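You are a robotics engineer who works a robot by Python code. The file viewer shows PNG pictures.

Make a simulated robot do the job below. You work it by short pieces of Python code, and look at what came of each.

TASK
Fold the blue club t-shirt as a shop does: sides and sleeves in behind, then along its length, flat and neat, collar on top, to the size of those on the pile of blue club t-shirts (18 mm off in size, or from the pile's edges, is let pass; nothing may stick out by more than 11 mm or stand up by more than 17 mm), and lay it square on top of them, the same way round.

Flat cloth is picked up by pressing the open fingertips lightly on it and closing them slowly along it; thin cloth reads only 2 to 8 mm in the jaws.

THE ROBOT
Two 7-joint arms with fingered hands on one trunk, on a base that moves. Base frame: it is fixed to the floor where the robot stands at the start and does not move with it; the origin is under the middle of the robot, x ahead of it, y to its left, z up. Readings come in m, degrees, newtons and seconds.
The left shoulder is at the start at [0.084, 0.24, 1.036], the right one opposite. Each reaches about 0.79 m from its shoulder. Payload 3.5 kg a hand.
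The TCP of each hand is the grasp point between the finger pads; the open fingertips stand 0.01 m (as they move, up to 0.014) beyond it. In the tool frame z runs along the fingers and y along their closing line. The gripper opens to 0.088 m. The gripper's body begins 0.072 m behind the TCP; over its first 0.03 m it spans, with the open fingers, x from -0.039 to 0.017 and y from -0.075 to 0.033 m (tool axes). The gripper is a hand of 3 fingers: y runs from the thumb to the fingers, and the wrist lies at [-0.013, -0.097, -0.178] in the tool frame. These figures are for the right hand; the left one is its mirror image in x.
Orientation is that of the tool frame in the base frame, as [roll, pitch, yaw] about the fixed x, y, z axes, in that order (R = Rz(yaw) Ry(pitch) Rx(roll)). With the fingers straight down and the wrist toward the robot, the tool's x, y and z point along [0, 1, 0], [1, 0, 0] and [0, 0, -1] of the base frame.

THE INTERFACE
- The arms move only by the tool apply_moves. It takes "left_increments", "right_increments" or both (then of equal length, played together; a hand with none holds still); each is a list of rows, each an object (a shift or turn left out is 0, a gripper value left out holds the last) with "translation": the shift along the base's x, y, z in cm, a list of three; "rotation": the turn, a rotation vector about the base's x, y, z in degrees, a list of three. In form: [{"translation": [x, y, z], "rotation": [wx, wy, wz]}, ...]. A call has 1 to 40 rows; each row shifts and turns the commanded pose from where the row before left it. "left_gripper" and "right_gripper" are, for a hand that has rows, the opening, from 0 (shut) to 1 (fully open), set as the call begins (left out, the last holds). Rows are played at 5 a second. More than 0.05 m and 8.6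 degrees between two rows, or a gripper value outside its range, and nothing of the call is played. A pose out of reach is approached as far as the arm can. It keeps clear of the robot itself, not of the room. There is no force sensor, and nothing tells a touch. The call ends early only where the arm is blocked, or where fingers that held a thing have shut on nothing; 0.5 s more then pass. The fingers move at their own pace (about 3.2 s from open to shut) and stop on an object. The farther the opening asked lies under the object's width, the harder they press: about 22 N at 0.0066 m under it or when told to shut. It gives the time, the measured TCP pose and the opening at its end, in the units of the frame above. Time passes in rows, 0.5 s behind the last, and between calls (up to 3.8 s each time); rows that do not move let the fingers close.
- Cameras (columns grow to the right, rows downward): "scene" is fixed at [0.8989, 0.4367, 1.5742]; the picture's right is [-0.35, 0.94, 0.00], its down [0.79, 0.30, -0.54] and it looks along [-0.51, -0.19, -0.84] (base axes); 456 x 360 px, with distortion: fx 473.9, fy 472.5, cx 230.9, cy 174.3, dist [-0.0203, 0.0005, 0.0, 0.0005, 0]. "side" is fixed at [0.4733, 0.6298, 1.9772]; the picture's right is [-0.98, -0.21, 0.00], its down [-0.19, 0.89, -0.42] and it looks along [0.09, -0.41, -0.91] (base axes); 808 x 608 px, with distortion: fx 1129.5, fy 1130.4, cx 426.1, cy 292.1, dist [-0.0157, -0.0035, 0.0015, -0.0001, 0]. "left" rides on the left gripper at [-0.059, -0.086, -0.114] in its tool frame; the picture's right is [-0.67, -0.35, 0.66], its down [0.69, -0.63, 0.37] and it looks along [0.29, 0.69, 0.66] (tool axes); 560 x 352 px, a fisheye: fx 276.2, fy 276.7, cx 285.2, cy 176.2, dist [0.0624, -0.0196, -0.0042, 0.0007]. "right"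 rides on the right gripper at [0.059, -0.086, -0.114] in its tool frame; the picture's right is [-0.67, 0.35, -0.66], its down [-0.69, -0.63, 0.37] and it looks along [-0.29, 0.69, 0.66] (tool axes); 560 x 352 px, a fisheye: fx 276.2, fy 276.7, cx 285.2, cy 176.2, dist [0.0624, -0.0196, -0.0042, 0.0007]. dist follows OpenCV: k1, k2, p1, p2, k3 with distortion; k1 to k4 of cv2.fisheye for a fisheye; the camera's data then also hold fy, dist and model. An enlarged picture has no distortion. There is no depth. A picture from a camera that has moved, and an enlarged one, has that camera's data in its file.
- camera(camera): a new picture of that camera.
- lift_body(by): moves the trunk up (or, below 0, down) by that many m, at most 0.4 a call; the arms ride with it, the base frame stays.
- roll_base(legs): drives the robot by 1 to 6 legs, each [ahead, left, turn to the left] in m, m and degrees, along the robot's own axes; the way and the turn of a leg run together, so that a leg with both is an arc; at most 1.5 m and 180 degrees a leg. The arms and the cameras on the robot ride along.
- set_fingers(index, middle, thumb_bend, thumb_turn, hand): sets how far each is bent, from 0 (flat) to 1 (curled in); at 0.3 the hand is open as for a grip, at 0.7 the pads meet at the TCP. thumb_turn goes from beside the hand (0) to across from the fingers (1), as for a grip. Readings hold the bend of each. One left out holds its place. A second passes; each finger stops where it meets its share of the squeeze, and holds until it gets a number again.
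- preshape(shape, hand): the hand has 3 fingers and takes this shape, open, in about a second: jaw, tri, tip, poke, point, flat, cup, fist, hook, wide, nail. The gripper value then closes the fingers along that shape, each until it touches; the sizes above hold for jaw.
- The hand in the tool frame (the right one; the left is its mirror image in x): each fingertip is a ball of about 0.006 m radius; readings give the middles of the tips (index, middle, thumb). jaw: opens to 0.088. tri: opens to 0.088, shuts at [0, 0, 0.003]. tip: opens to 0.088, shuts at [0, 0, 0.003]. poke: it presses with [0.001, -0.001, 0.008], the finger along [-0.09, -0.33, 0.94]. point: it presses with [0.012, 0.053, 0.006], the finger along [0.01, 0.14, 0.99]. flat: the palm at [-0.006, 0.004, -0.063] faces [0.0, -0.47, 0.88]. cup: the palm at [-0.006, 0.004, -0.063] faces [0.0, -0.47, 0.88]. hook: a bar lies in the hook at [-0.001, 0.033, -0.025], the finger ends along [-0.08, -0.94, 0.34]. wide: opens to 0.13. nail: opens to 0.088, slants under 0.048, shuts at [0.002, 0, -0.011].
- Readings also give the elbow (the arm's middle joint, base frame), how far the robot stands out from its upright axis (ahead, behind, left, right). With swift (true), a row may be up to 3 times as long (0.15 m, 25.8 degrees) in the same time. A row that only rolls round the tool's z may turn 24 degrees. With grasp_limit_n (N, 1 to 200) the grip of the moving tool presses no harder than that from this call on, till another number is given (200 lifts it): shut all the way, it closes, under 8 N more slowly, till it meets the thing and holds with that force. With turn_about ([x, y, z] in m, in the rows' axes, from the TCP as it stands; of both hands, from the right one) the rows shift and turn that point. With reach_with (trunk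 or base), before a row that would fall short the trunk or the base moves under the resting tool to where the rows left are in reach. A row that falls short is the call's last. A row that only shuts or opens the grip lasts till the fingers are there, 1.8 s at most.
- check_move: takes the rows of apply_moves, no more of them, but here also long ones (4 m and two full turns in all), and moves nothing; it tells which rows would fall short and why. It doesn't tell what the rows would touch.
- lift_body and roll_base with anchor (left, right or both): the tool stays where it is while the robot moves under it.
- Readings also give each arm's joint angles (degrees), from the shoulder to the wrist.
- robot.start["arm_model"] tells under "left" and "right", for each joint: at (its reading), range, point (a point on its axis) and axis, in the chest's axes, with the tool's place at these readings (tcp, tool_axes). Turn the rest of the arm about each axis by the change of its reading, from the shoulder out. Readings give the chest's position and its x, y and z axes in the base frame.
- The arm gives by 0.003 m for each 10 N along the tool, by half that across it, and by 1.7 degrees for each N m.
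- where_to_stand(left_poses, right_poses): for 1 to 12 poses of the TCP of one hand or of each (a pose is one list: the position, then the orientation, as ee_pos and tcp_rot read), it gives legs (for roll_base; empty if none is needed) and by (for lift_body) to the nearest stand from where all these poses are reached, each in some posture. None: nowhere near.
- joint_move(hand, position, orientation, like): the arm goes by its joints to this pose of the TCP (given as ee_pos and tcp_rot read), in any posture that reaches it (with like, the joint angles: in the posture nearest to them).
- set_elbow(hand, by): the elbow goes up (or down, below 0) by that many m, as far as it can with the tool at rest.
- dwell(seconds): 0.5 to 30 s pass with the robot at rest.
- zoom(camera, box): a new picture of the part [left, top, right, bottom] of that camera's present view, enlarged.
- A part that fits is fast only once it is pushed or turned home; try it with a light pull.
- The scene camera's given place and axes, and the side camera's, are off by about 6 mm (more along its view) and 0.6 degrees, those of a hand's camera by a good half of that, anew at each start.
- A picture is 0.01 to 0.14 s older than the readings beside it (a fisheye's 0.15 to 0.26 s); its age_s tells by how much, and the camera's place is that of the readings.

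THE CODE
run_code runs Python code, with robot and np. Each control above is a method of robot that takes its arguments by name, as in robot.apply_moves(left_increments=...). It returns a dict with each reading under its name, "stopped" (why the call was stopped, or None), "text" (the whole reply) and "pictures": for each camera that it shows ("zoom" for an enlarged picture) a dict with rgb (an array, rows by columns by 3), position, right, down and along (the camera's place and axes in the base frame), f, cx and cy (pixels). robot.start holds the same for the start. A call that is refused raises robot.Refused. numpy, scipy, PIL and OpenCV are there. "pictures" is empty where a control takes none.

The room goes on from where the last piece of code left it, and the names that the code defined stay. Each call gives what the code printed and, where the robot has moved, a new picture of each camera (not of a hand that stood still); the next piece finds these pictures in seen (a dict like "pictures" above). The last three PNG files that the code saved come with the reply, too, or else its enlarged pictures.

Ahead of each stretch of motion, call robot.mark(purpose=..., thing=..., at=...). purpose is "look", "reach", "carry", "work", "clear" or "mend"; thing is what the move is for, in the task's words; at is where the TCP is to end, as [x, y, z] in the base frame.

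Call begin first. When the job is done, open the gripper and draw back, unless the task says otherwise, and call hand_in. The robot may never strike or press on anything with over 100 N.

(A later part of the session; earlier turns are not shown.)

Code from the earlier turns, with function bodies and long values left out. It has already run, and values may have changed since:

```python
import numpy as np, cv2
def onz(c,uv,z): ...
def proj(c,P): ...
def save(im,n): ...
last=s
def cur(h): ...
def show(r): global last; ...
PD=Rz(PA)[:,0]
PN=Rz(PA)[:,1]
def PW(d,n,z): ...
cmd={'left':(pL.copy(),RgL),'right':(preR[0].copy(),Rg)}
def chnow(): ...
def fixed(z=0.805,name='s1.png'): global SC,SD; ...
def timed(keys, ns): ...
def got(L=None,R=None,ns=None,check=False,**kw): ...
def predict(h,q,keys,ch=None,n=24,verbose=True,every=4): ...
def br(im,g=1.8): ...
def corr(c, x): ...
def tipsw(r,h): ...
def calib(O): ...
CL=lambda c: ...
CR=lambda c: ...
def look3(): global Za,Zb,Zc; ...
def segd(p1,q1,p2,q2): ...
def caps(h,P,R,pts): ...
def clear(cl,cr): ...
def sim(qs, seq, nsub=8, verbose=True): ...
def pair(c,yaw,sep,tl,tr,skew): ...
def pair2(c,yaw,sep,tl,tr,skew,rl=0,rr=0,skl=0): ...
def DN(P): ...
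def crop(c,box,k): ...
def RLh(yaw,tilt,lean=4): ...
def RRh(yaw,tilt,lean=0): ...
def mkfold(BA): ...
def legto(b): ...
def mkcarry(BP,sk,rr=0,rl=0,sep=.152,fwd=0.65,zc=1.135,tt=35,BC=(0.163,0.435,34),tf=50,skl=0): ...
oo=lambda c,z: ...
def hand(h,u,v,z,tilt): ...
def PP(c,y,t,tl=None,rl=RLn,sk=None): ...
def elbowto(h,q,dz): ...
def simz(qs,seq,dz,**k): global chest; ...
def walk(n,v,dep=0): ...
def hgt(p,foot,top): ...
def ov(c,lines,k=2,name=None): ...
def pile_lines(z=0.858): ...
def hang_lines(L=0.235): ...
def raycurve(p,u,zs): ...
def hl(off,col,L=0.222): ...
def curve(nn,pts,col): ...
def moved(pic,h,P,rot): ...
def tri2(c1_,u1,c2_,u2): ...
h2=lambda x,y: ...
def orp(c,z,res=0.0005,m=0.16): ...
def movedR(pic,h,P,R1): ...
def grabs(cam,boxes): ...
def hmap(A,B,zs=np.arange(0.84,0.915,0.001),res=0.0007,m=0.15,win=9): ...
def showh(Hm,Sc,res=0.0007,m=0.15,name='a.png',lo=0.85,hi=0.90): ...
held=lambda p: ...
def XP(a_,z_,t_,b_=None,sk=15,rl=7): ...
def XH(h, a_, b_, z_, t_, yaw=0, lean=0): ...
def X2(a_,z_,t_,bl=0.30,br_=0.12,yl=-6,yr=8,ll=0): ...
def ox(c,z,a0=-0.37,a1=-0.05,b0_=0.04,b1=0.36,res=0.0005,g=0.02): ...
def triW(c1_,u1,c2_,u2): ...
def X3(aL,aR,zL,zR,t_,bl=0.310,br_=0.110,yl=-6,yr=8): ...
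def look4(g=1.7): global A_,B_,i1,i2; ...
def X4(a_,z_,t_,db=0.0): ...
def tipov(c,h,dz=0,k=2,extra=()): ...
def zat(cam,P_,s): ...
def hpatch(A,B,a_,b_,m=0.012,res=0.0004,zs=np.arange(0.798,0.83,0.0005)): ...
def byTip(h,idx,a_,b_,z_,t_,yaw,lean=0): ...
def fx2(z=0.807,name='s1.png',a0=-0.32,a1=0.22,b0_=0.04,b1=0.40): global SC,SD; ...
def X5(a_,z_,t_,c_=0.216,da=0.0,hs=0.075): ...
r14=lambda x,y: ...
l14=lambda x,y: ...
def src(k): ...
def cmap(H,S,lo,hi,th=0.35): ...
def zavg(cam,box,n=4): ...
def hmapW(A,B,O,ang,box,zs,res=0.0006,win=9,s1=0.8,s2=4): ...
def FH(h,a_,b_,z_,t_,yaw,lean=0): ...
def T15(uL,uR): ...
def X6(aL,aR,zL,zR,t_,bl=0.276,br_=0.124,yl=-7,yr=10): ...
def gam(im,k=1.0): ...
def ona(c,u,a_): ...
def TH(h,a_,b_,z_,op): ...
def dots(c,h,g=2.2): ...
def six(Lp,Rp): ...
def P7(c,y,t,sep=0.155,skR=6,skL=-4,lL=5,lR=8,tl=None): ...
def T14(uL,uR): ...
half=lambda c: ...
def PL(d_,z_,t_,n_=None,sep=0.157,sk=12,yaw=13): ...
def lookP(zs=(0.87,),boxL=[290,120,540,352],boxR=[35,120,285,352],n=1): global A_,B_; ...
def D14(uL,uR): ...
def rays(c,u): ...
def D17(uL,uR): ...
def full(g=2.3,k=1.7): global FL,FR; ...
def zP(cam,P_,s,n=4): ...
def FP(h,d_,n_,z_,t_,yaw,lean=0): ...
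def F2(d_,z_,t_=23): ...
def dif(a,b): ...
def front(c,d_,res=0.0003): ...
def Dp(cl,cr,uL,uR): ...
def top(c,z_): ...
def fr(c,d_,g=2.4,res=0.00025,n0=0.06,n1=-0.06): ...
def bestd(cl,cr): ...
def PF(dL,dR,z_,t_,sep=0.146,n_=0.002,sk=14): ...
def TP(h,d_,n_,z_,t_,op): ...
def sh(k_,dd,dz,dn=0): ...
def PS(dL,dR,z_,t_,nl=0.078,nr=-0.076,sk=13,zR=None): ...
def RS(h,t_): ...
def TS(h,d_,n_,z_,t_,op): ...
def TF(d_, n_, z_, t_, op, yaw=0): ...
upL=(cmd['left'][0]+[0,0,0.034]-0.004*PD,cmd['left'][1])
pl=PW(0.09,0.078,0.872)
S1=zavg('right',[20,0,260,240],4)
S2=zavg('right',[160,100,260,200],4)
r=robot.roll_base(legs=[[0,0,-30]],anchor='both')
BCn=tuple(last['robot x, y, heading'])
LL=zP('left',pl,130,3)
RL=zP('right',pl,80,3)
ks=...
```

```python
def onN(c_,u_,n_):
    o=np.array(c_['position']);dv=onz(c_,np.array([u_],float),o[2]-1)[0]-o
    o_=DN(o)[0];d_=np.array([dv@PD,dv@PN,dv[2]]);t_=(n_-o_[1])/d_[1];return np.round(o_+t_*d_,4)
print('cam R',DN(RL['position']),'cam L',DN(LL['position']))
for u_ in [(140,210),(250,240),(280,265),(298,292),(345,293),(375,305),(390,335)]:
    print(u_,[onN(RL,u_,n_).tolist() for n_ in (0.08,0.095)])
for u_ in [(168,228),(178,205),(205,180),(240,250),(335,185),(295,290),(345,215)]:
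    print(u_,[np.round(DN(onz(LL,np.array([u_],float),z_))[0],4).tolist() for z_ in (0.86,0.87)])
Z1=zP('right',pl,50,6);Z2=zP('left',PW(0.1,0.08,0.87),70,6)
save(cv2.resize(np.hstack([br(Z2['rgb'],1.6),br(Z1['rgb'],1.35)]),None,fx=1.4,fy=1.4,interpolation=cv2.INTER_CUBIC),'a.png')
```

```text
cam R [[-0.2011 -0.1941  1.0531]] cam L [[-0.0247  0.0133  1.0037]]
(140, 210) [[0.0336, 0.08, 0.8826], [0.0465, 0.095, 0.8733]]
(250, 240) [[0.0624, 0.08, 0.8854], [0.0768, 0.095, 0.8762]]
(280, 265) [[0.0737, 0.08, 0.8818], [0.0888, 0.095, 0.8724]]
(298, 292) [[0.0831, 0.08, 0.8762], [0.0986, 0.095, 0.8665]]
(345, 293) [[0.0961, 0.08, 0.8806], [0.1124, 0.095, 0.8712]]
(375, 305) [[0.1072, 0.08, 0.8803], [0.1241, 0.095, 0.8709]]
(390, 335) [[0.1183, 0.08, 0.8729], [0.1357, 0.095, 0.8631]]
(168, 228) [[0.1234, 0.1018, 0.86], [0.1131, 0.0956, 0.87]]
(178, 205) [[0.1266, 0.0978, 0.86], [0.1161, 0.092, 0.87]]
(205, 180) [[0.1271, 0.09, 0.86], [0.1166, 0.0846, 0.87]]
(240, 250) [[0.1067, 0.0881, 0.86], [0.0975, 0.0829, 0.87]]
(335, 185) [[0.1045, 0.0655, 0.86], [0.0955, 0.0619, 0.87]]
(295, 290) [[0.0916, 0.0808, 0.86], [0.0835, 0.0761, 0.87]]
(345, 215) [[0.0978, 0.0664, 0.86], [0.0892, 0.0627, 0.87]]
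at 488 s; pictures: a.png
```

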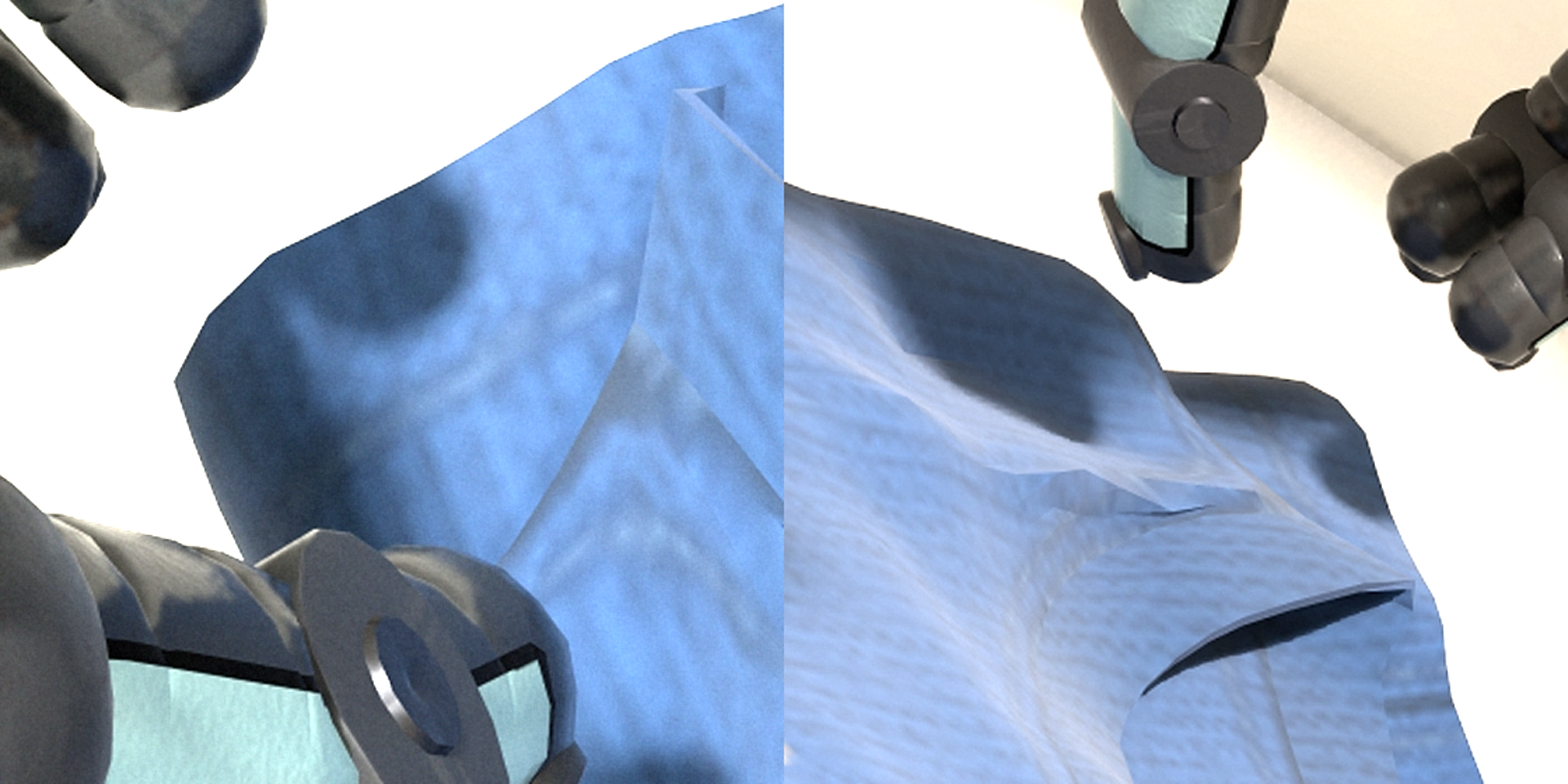

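```python
k1=TF(0.102,0.077,0.892,-18,0.35);k2=TF(0.100,0.077,0.862,-20,0.35)
robot.mark(purpose='mend',thing='left shoulder of the blue club t-shirt',at=[float(x) for x in k2[0]])
r=got(L=[k1,k2],ns=[9,6])
print(np.round(DN(tipsw(last,'left')),4))
def two(P_=None,sl=110,sr=60,n=4,gl=1.5,gr=1.35):
    global LL,RL
    P_=PW(0.088,0.078,0.872) if P_ is None else P_
    LL=zP('left',P_,sl,n);RL=zP('right',P_,sr,n)
    save(cv2.resize(np.hstack([br(LL['rgb'],gl),br(RL['rgb'],gr)]),None,fx=1.4,fy=1.4,interpolation=cv2.INTER_CUBIC),'a.png')
two()
```

```text
t 491.6 stopped None
left [0.8422, 0.9585, 0.8719] [-160.3, 0.8, 103.2] w 0.0312 bend [0.56, 0.56, 0.56, 1.0] q [98.7, 70.9, -94.8, 28.2, 138.9, -83.2, 18.6] el [0.54, 0.849, 1.078]
right [0.7475, 0.6551, 0.9654] [166.4, -0.1, 127.3] w 0.0315 bend [0.56, 0.56, 0.55, 1.0] q [110.9, 4.7, -58.4, 65.5, 71.2, -76.7, 66.5] el [0.557, 0.293, 1.056]
base [0.1704, 0.4303, -4.3] chest [0.2311, 0.4329, 1.0386] trunk [-0.125, 0.329]
  left ab [0.0909 0.921  0.8719] meas-cmd mm [ 2.9 -0.9 -0.2] rot [ 0.2 -0.3 -0.1] tips z [0.862  0.8613 0.8779]
  right ab [0.0133 0.6128 0.9654] meas-cmd mm [ 0.  -0.1  0.1] rot [0. 0. 0.] tips z [0.9675 0.9672 0.9578]
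[[0.1029 0.0682 0.862 ]
 [0.1023 0.0822 0.8613]
 [0.0628 0.0738 0.8779]]
at 492 s; pictures: scene, left, side, a.png
```

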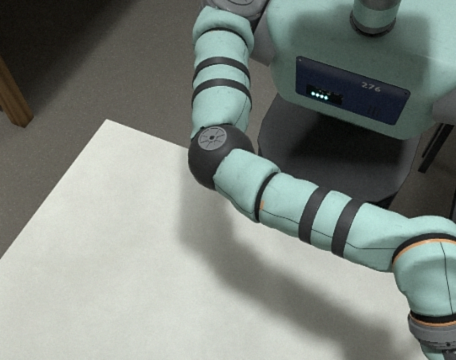

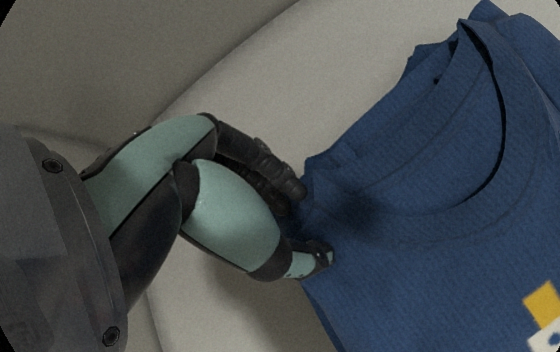

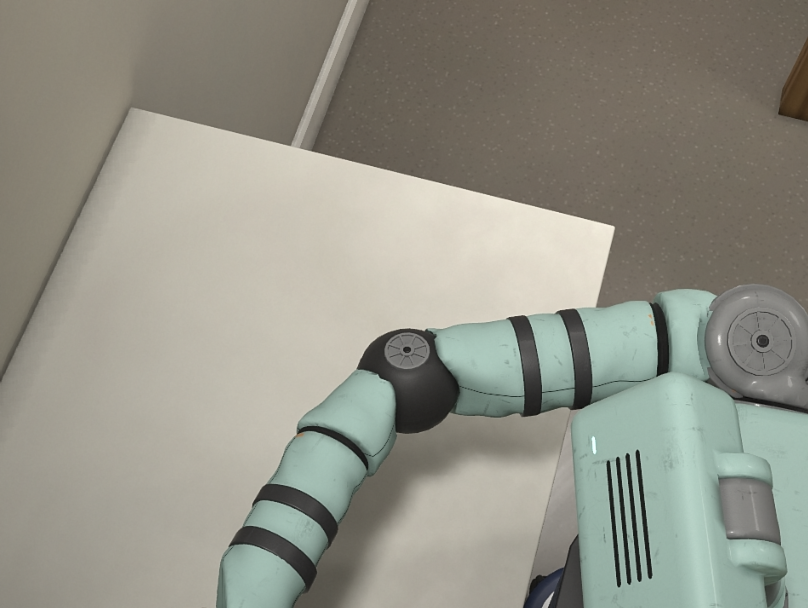

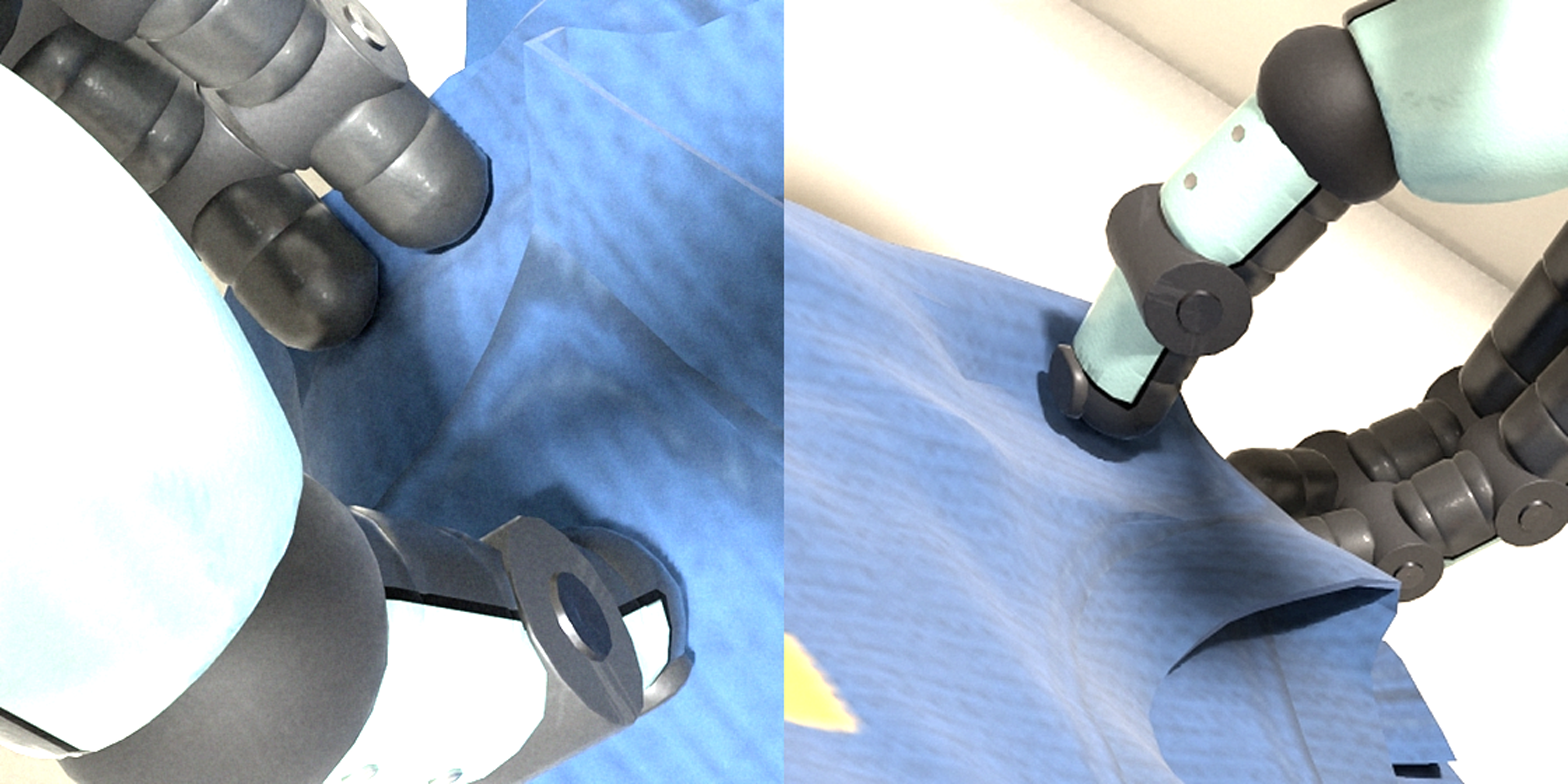

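```python
def t14(a,b): return tri2(LL,(a[0]/1.4,a[1]/1.4),RL,((b[0]-784)/1.4,b[1]/1.4))
print('root',t14((532,240),(1270,505)));print('tip',t14((528,42),(1398,585)))
for b in [(1240,480),(1215,452),(1195,425),(1183,398)]:
    best=min([(t14(a,b)[1],a,t14(a,b)[0].tolist()) for a in [(520,275),(505,310),(490,350),(470,385),(450,415),(430,445),(405,478),(385,505)]]);print(b,best)
print('thumb contact',t14((670,570),(1150,450)))
print('mid ball',t14((325,285),(1245,478)))
```

```text
root (array([0.0874, 0.0617, 0.8742]), np.float64(2.0))
tip (array([0.0998, 0.0501, 0.8767]), np.float64(1.9))
(1240, 480) (np.float64(1.0), (505, 310), [0.0854, 0.0668, 0.8733])
(1215, 452) (np.float64(0.7), (470, 385), [0.0834, 0.0722, 0.8732])
(1195, 425) (np.float64(0.6), (450, 415), [0.0821, 0.0752, 0.8738])
(1183, 398) (np.float64(1.2), (430, 445), [0.0807, 0.0776, 0.8755])
thumb contact (array([0.0638, 0.0651, 0.8766]), np.float64(4.9))
mid ball (array([0.1015, 0.0815, 0.8639]), np.float64(0.3))
at 492 s; pictures: none, as the robot has not moved
```

```python
k3=TF(0.0865,0.078,0.8635,-21,0.19)
r=got(L=[k3],ns=[5],left_gripper=0.19,grasp_limit_n=12)
print(np.round(DN(tipsw(last,'left')),4));two()
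```

```text
t 493.6 stopped None
left [0.8352, 0.9574, 0.8716] [-159.2, 0.9, 103.2] w 0.0122 bend [0.7, 0.68, 0.65, 1.0] q [98.8, 72.6, -94.8, 31.3, 138.8, -83.8, 20.1] el [0.534, 0.856, 1.081]
right [0.7474, 0.6551, 0.9655] [166.4, -0.1, 127.3] w 0.0315 bend [0.56, 0.56, 0.55, 1.0] q [110.9, 4.7, -58.4, 65.5, 71.2, -76.7, 66.5] el [0.557, 0.293, 1.056]
base [0.1704, 0.4303, -4.3] chest [0.231, 0.433, 1.0386] trunk [-0.125, 0.329]
  left ab [0.084  0.9195 0.8716] meas-cmd mm [ 2.9 -1.4  0.2] rot [ 0.1 -0.2 -0.2] tips z [0.8669 0.8661 0.8739]
  right ab [0.0132 0.6128 0.9655] meas-cmd mm [-0.1 -0.1  0.2] rot [0. 0. 0.] tips z [0.9676 0.9673 0.9579]
[[0.0844 0.0684 0.8669]
 [0.0857 0.0824 0.8661]
 [0.0708 0.0729 0.8739]]
at 494 s; pictures: scene, left, side, a.png
```

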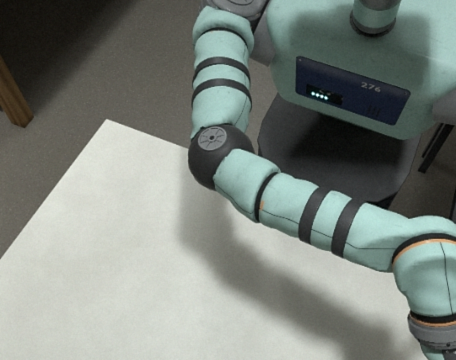

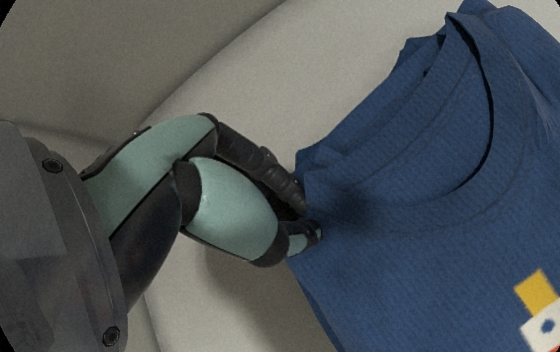

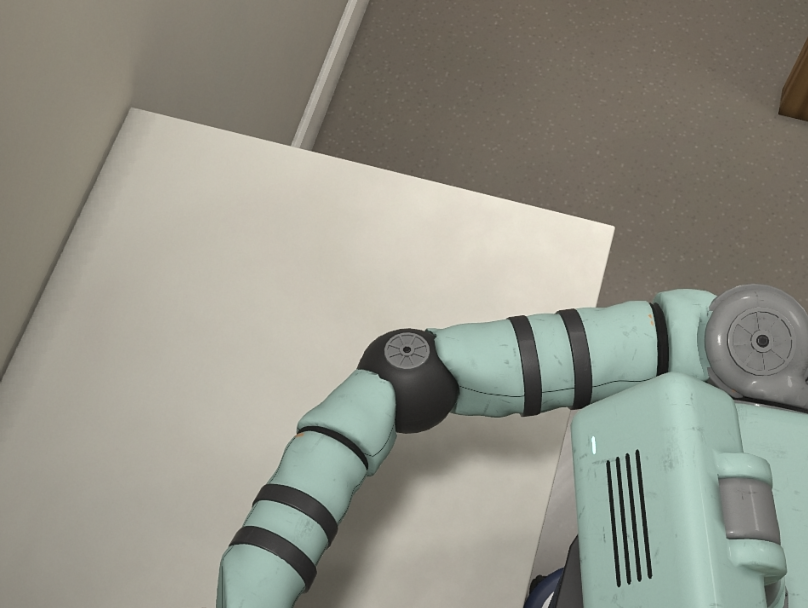

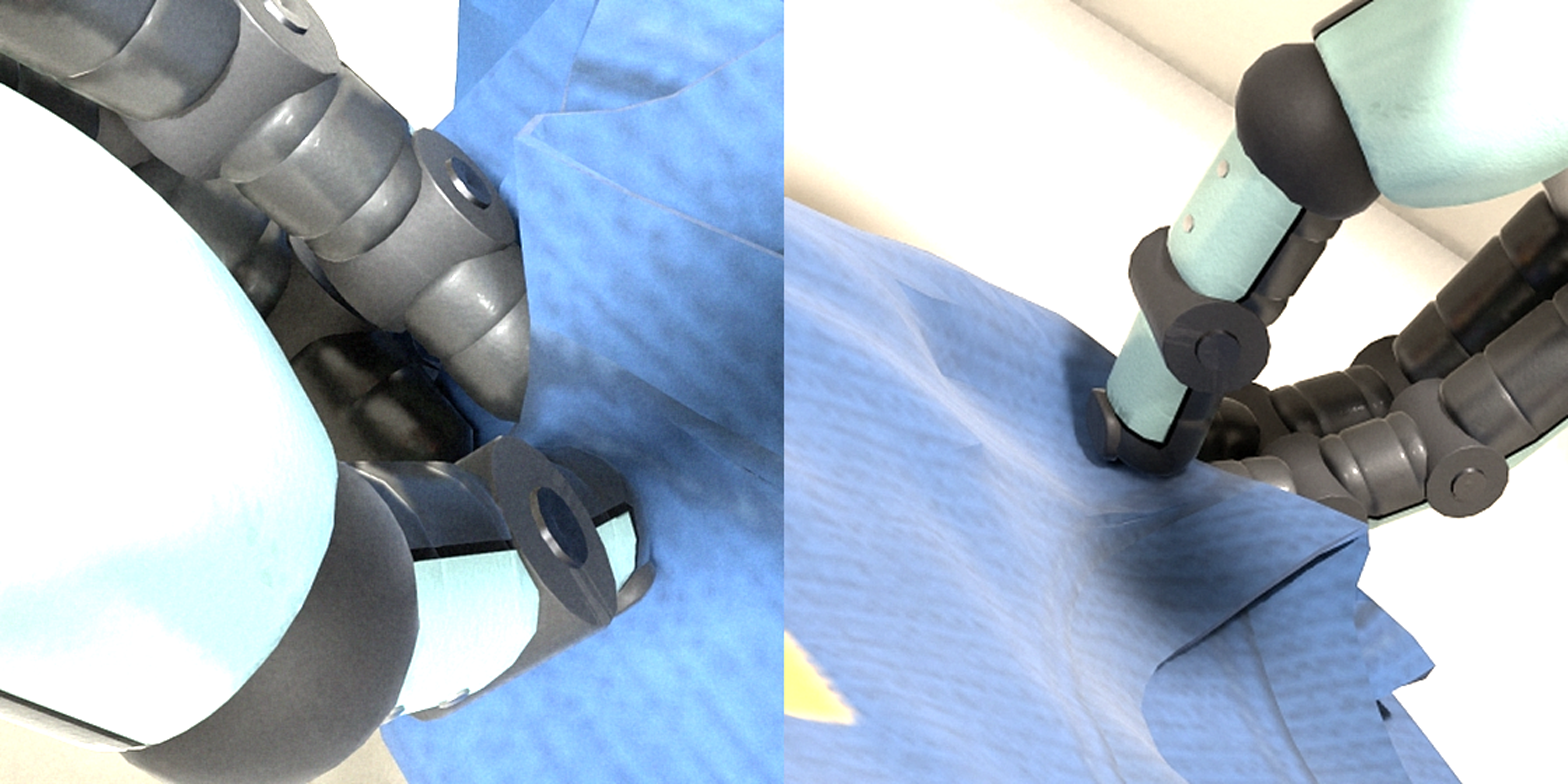

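```python
print(r['text'][:700])
c_=robot.camera(camera='left');print([k for k in c_ if k not in ('pictures',)]);print(c_['text'][:500])
two(PW(0.078,0.074,0.871),60,36,6,1.9,1.5)
tp=tipsw(last,'left')
for c_ in (LL,RL): print(np.round(proj(c_,tp)*1.4))
```

```text
t: 493.6
left_ee_pos: [0.8352, 0.9574, 0.8716]
left_tcp_rot: [-159.2, 0.9, 103.2]
left_grip_width: 0.0122
left_shape: jaw
left_bend: [0.7, 0.68, 0.65, 1.0]
left_fingertips: [[-0.0056, 0.0088, 0.0018], [0.0084, 0.0102, 0.0019], [-0.0011, -0.0064, 0.0]]
left_joint angles: [98.8, 72.6, -94.8, 31.3, 138.8, -83.8, 20.1]
left_elbow: [0.534, 0.856, 1.081]
right_ee_pos: [0.7474, 0.6551, 0.9655]
right_tcp_rot: [166.4, -0.1, 127.3]
right_grip_width: 0.0315
right_shape: jaw
right_bend: [0.56, 0.56, 0.55, 1.0]
right_fingertips: [[0.005, 0.0219, 0.0031], [-0.0096, 0.0211, 0.0032], [0.0002, -0.0221, 0.0025]]
right_joint angles: [110.9, 4.7, -58.4, 65.5, 71.2, -76.7, 66.5]
right_elbow: [0.557, 0.293, 1.056
['stopped', 'text', 'taken']
taken
[[434. 226.]
 [246. 378.]
 [471. 492.]]
[[456. 488.]
 [404. 406.]
 [375. 385.]]
at 494 s; pictures: a.png
```

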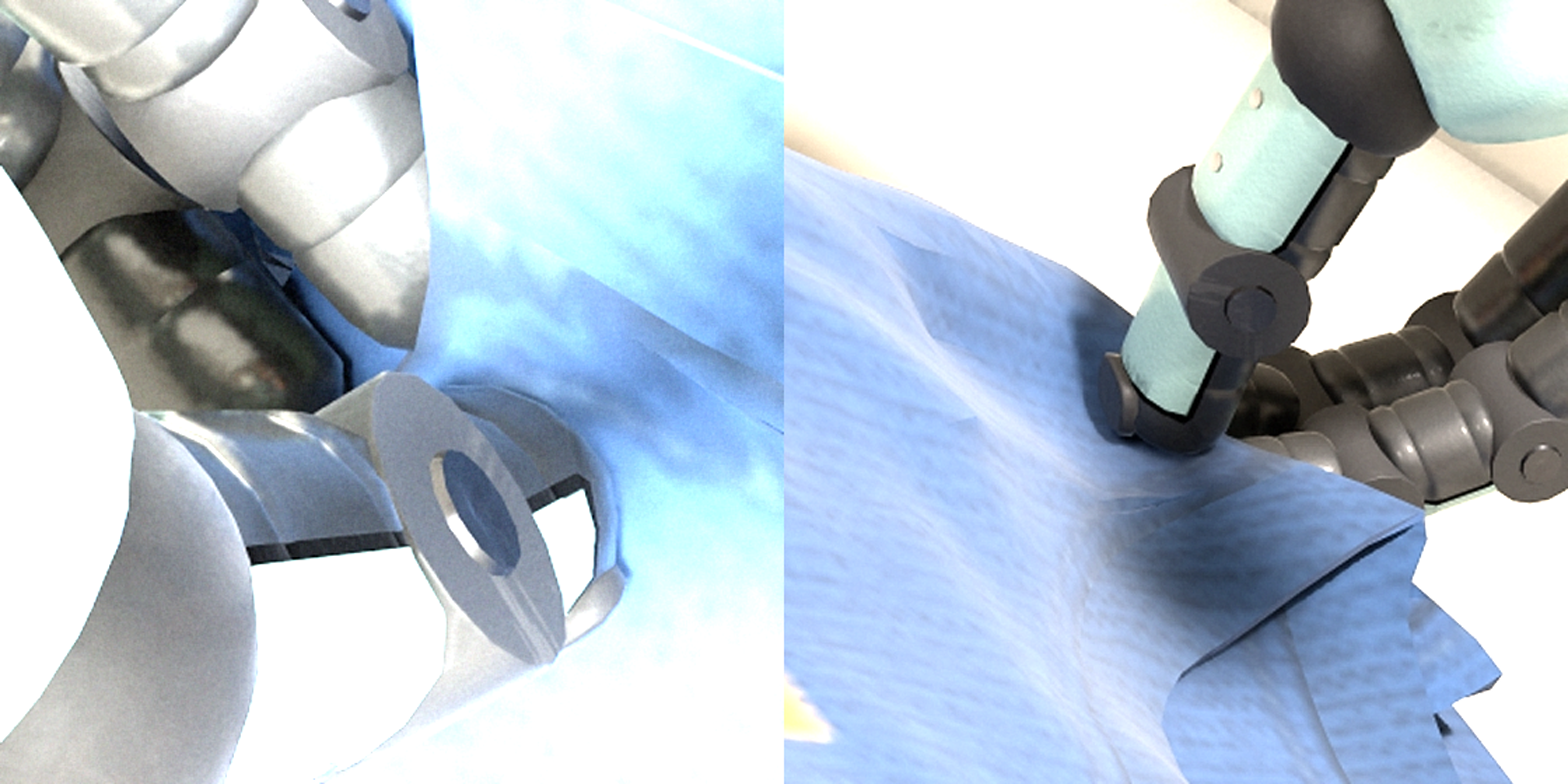

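```python
k4=sh(cmd['left'],0,0);k5=(cmd['left'][0]+0.004*PD+[0,0,0.012],TF(0,0,0,-17,0)[1])
r=got(L=[k4,k5],ns=[3,5],left_gripper=0.0,grasp_limit_n=12)
print(np.round(DN(tipsw(last,'left')),4));two(PW(0.085,0.074,0.877),110,60,4,1.4,1.35)
```

```text
t 496.9 stopped None
left [0.8393, 0.9577, 0.8832] [-162.9, 0.9, 103.5] w 0.004 bend [0.7, 0.7, 0.69, 1.0] q [100.4, 77.0, -95.2, 39.3, 134.7, -78.5, 22.3] el [0.519, 0.869, 1.093]
right [0.7475, 0.6551, 0.9654] [166.4, -0.1, 127.3] w 0.0315 bend [0.56, 0.56, 0.55, 1.0] q [110.9, 4.7, -58.4, 65.5, 71.2, -76.7, 66.5] el [0.557, 0.293, 1.056]
base [0.1704, 0.4303, -4.3] chest [0.2311, 0.433, 1.0386] trunk [-0.125, 0.329]
  left ab [0.0881 0.9201 0.8832] meas-cmd mm [ 3.1 -2.  -0.2] rot [0.  0.1 0.2] tips z [0.8779 0.8789 0.8842]
  right ab [0.0133 0.6128 0.9654] meas-cmd mm [ 0.  -0.1  0.1] rot [0. 0. 0.] tips z [0.9675 0.9672 0.9578]
[[0.0866 0.0672 0.8779]
 [0.0853 0.0823 0.8789]
 [0.0756 0.0731 0.8842]]
at 497 s; pictures: scene, left, side, a.png
```

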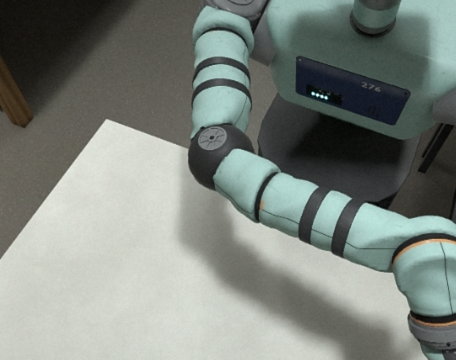

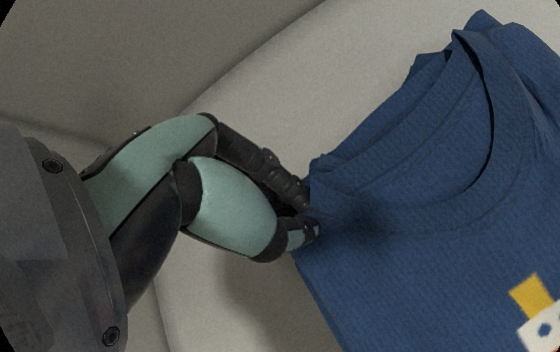

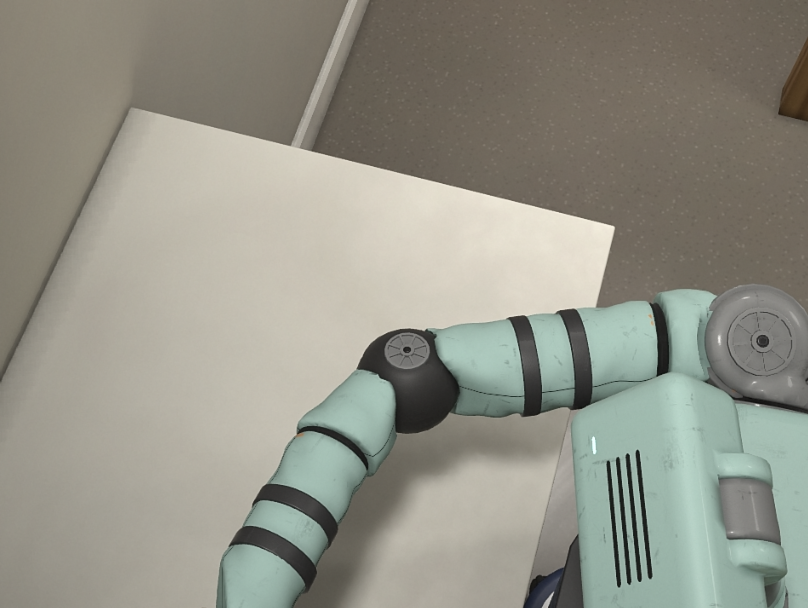

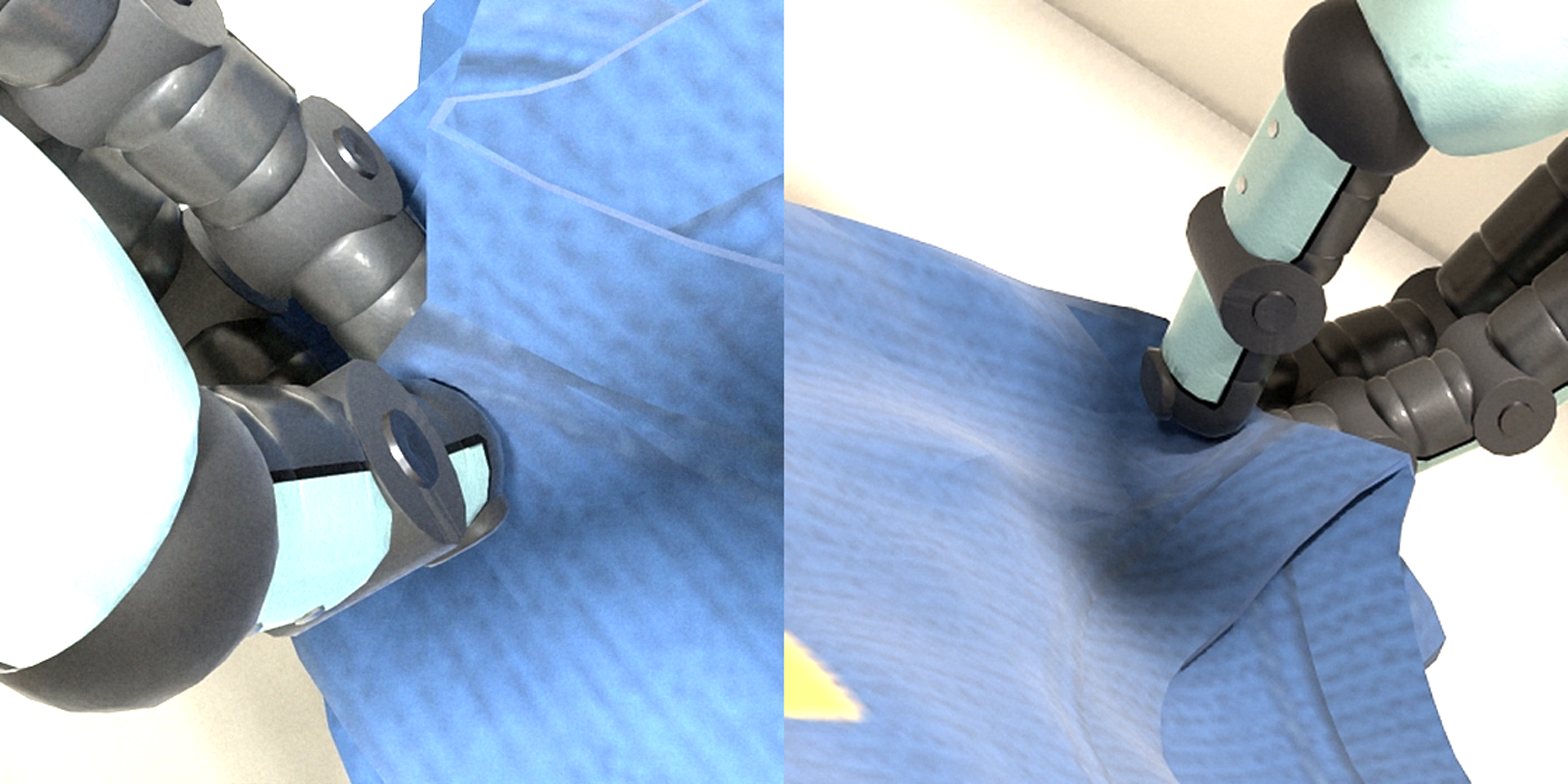

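```python
Wd0=(zP('left',PW(0.09,0.02,0.875),200,3),zP('right',PW(0.09,0.0,0.875),120,3))
k6=(cmd['left'][0]+0.009*PD+[0,0,0.010],TF(0,0,0,-15,0)[1])
robot.mark(purpose='mend',thing='left shoulder of the blue club t-shirt',at=[float(x) for x in k6[0]])
r=got(L=[k6],ns=[6])
print(np.round(DN(tipsw(last,'left')),4));two(PW(0.095,0.074,0.882),110,60,4,1.4,1.35)
Wd1=(zP('left',PW(0.09,0.02,0.875),200,3),zP('right',PW(0.09,0.0,0.875),120,3))
save(np.vstack([np.hstack([br(w[0]['rgb'],1.5),br(w[1]['rgb'],1.35)]) for w in (Wd0,Wd1)]),'b.png')
```

```text
t 498.6 stopped None
left [0.8481, 0.9599, 0.8934] [-165.1, 0.8, 103.3] w 0.0038 bend [0.7, 0.7, 0.69, 1.0] q [101.0, 76.2, -94.3, 37.2, 134.0, -77.8, 21.1] el [0.522, 0.866, 1.094]
right [0.7474, 0.6551, 0.9655] [166.4, -0.1, 127.3] w 0.0315 bend [0.56, 0.56, 0.55, 1.0] q [110.9, 4.7, -58.4, 65.5, 71.2, -76.7, 66.5] el [0.557, 0.293, 1.056]
base [0.1704, 0.4303, -4.3] chest [0.231, 0.4329, 1.0386] trunk [-0.125, 0.329]
  left ab [0.0967 0.9227 0.8934] meas-cmd mm [ 3.1 -1.9 -0. ] rot [ 0.2 -0.1  0. ] tips z [0.8883 0.8912 0.8942]
  right ab [0.0132 0.6128 0.9655] meas-cmd mm [-0.1 -0.1  0.2] rot [0. 0. 0.] tips z [0.9676 0.9673 0.9579]
[[0.0958 0.0673 0.8883]
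 [0.0942 0.0821 0.8912]
 [0.0847 0.0732 0.8942]]
at 499 s; pictures: scene, left, side, a.png, b.png
```

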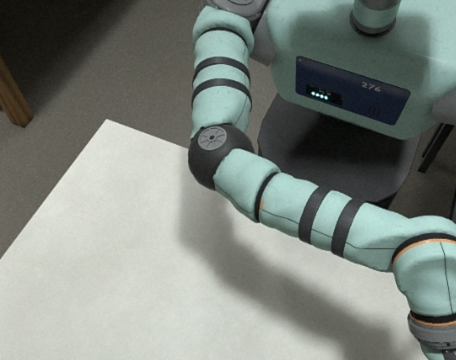

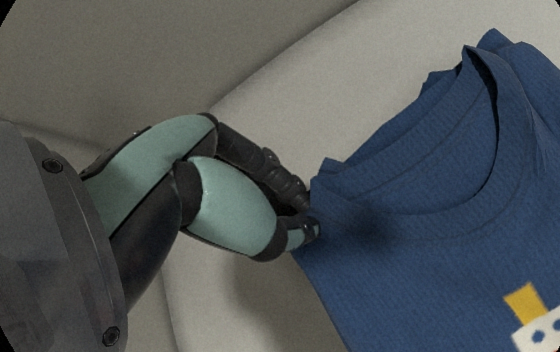

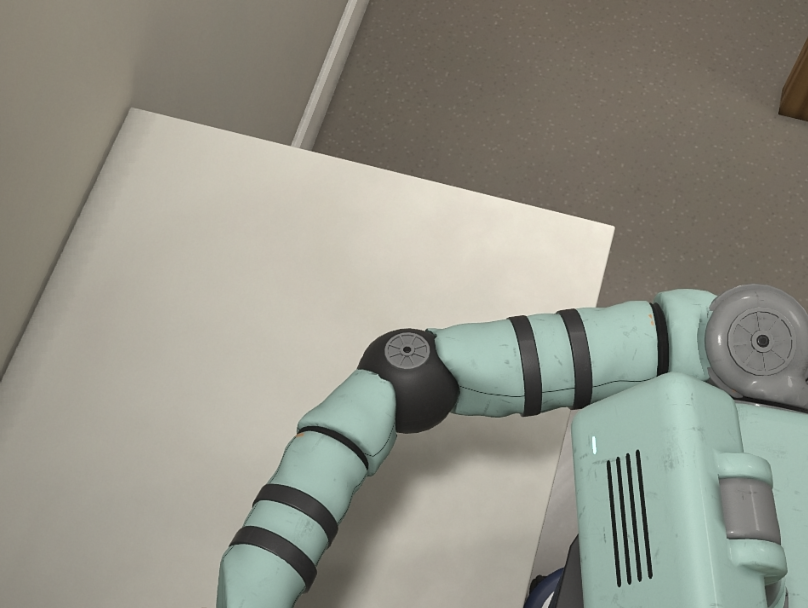

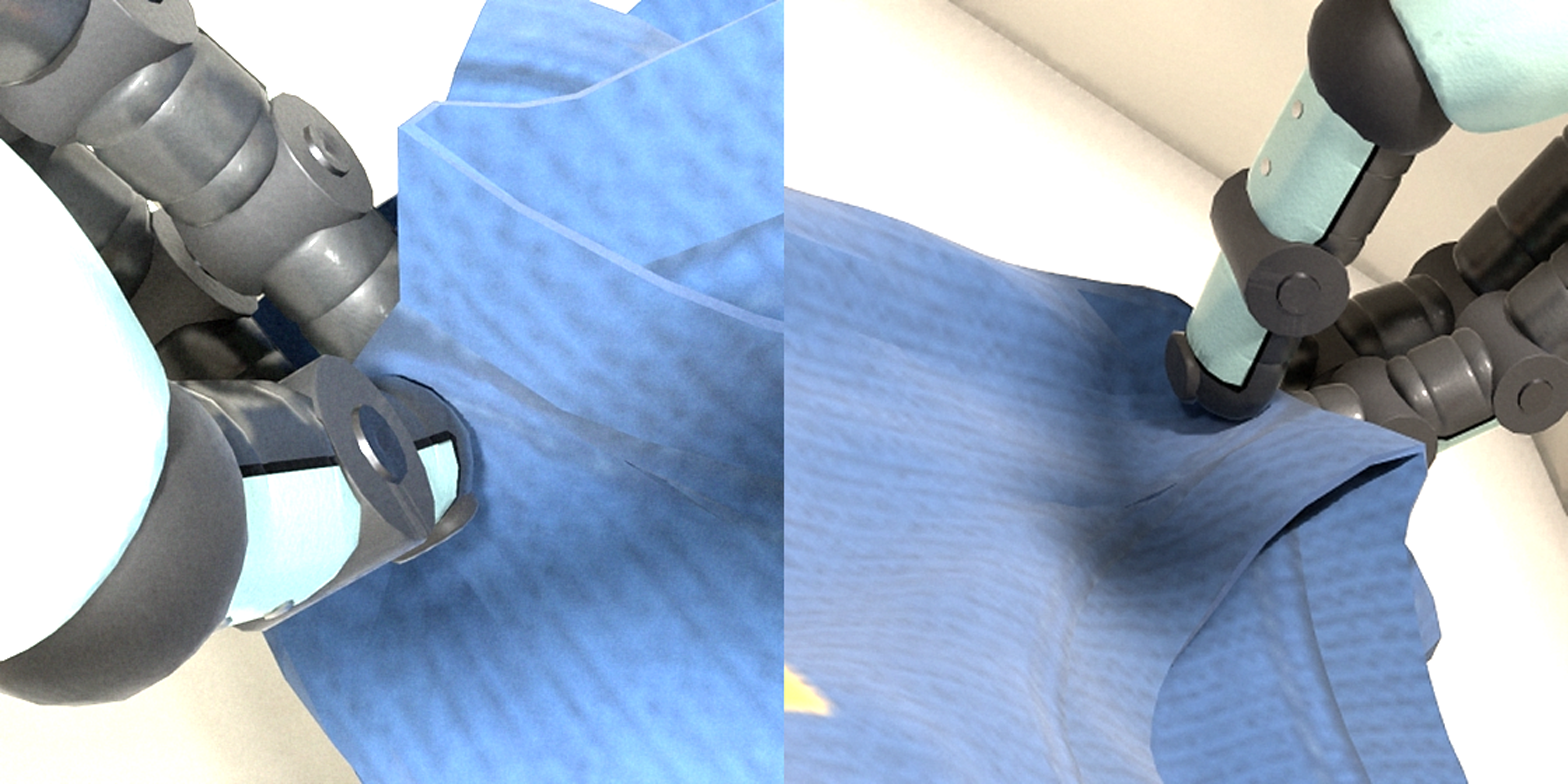

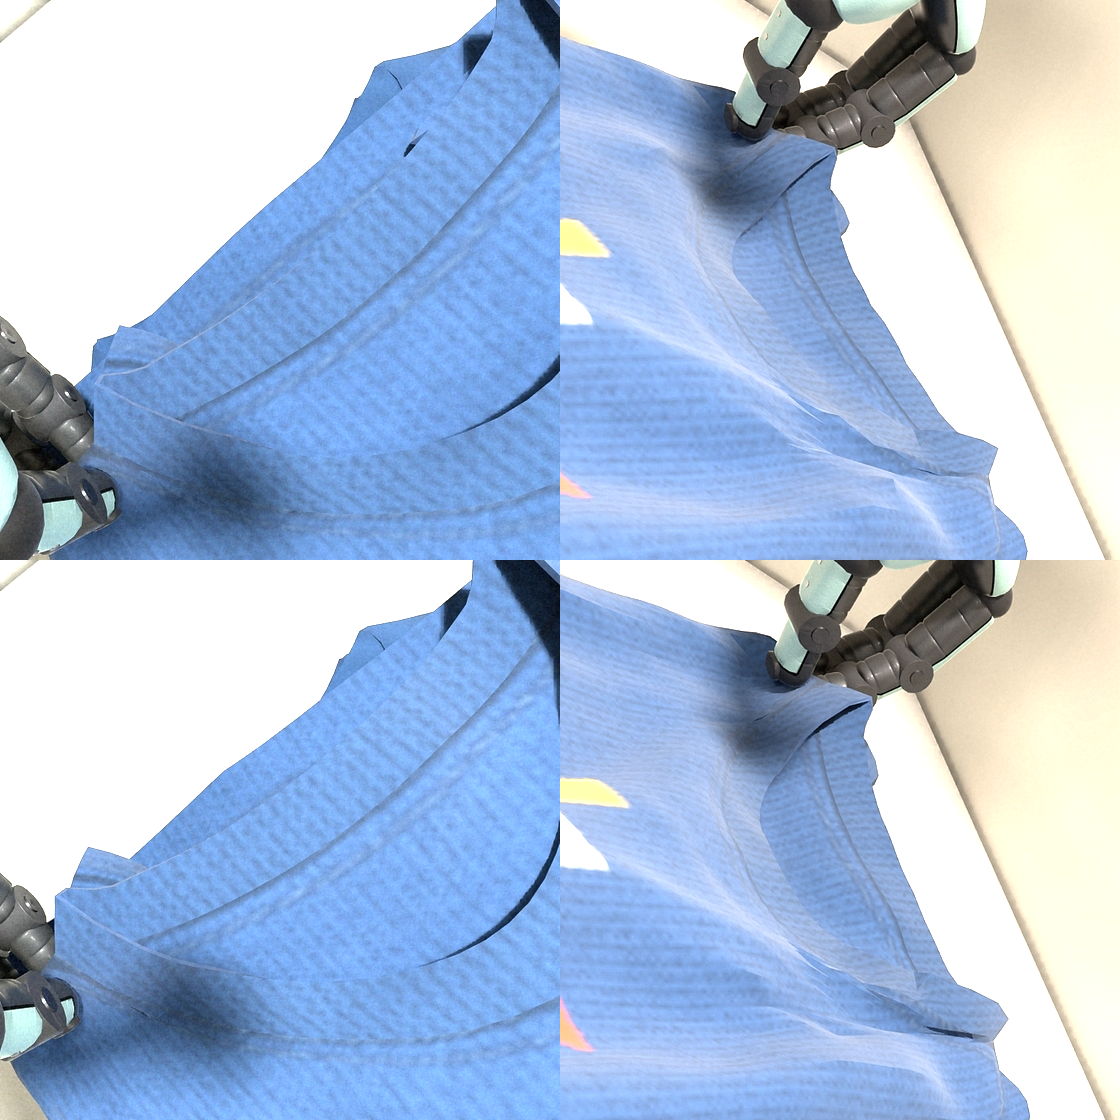

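```python
print('flap0',tri2(Wd0[0],(121,326),Wd0[1],(289,222)),'flap1',tri2(Wd1[0],(90,288),Wd1[1],(317,213)))
print('tip0',tri2(Wd0[0],(94,385),Wd0[1],(274,152)),'tip1',tri2(Wd1[0],(55,338),Wd1[1],(309,140)))
A1=zP('left',PW(0.11,0.05,0.885),60,6);A2=zP('right',PW(0.11,0.05,0.885),40,6)
save(cv2.resize(np.hstack([br(A1['rgb'],1.4),br(A2['rgb'],1.35)]),None,fx=1.4,fy=1.4,interpolation=cv2.INTER_CUBIC),'a.png')
S3=zavg('right',[20,0,260,240],3);S4=zavg('left',[200,180,372,352],3)
save(cv2.resize(np.hstack([br(S4['rgb'],1.6),br(S3['rgb'],1.3)]),None,fx=1.4,fy=1.4,interpolation=cv2.INTER_CUBIC),'b.png')
```

```text
flap0 (array([0.106 , 0.0429, 0.8774]), np.float64(1.8)) flap1 (array([0.1138, 0.0428, 0.8846]), np.float64(2.4))
tip0 (array([0.0909, 0.0526, 0.8957]), np.float64(2.5)) tip1 (array([0.1002, 0.0528, 0.9046]), np.float64(3.1))
at 499 s; pictures: a.png, b.png
```

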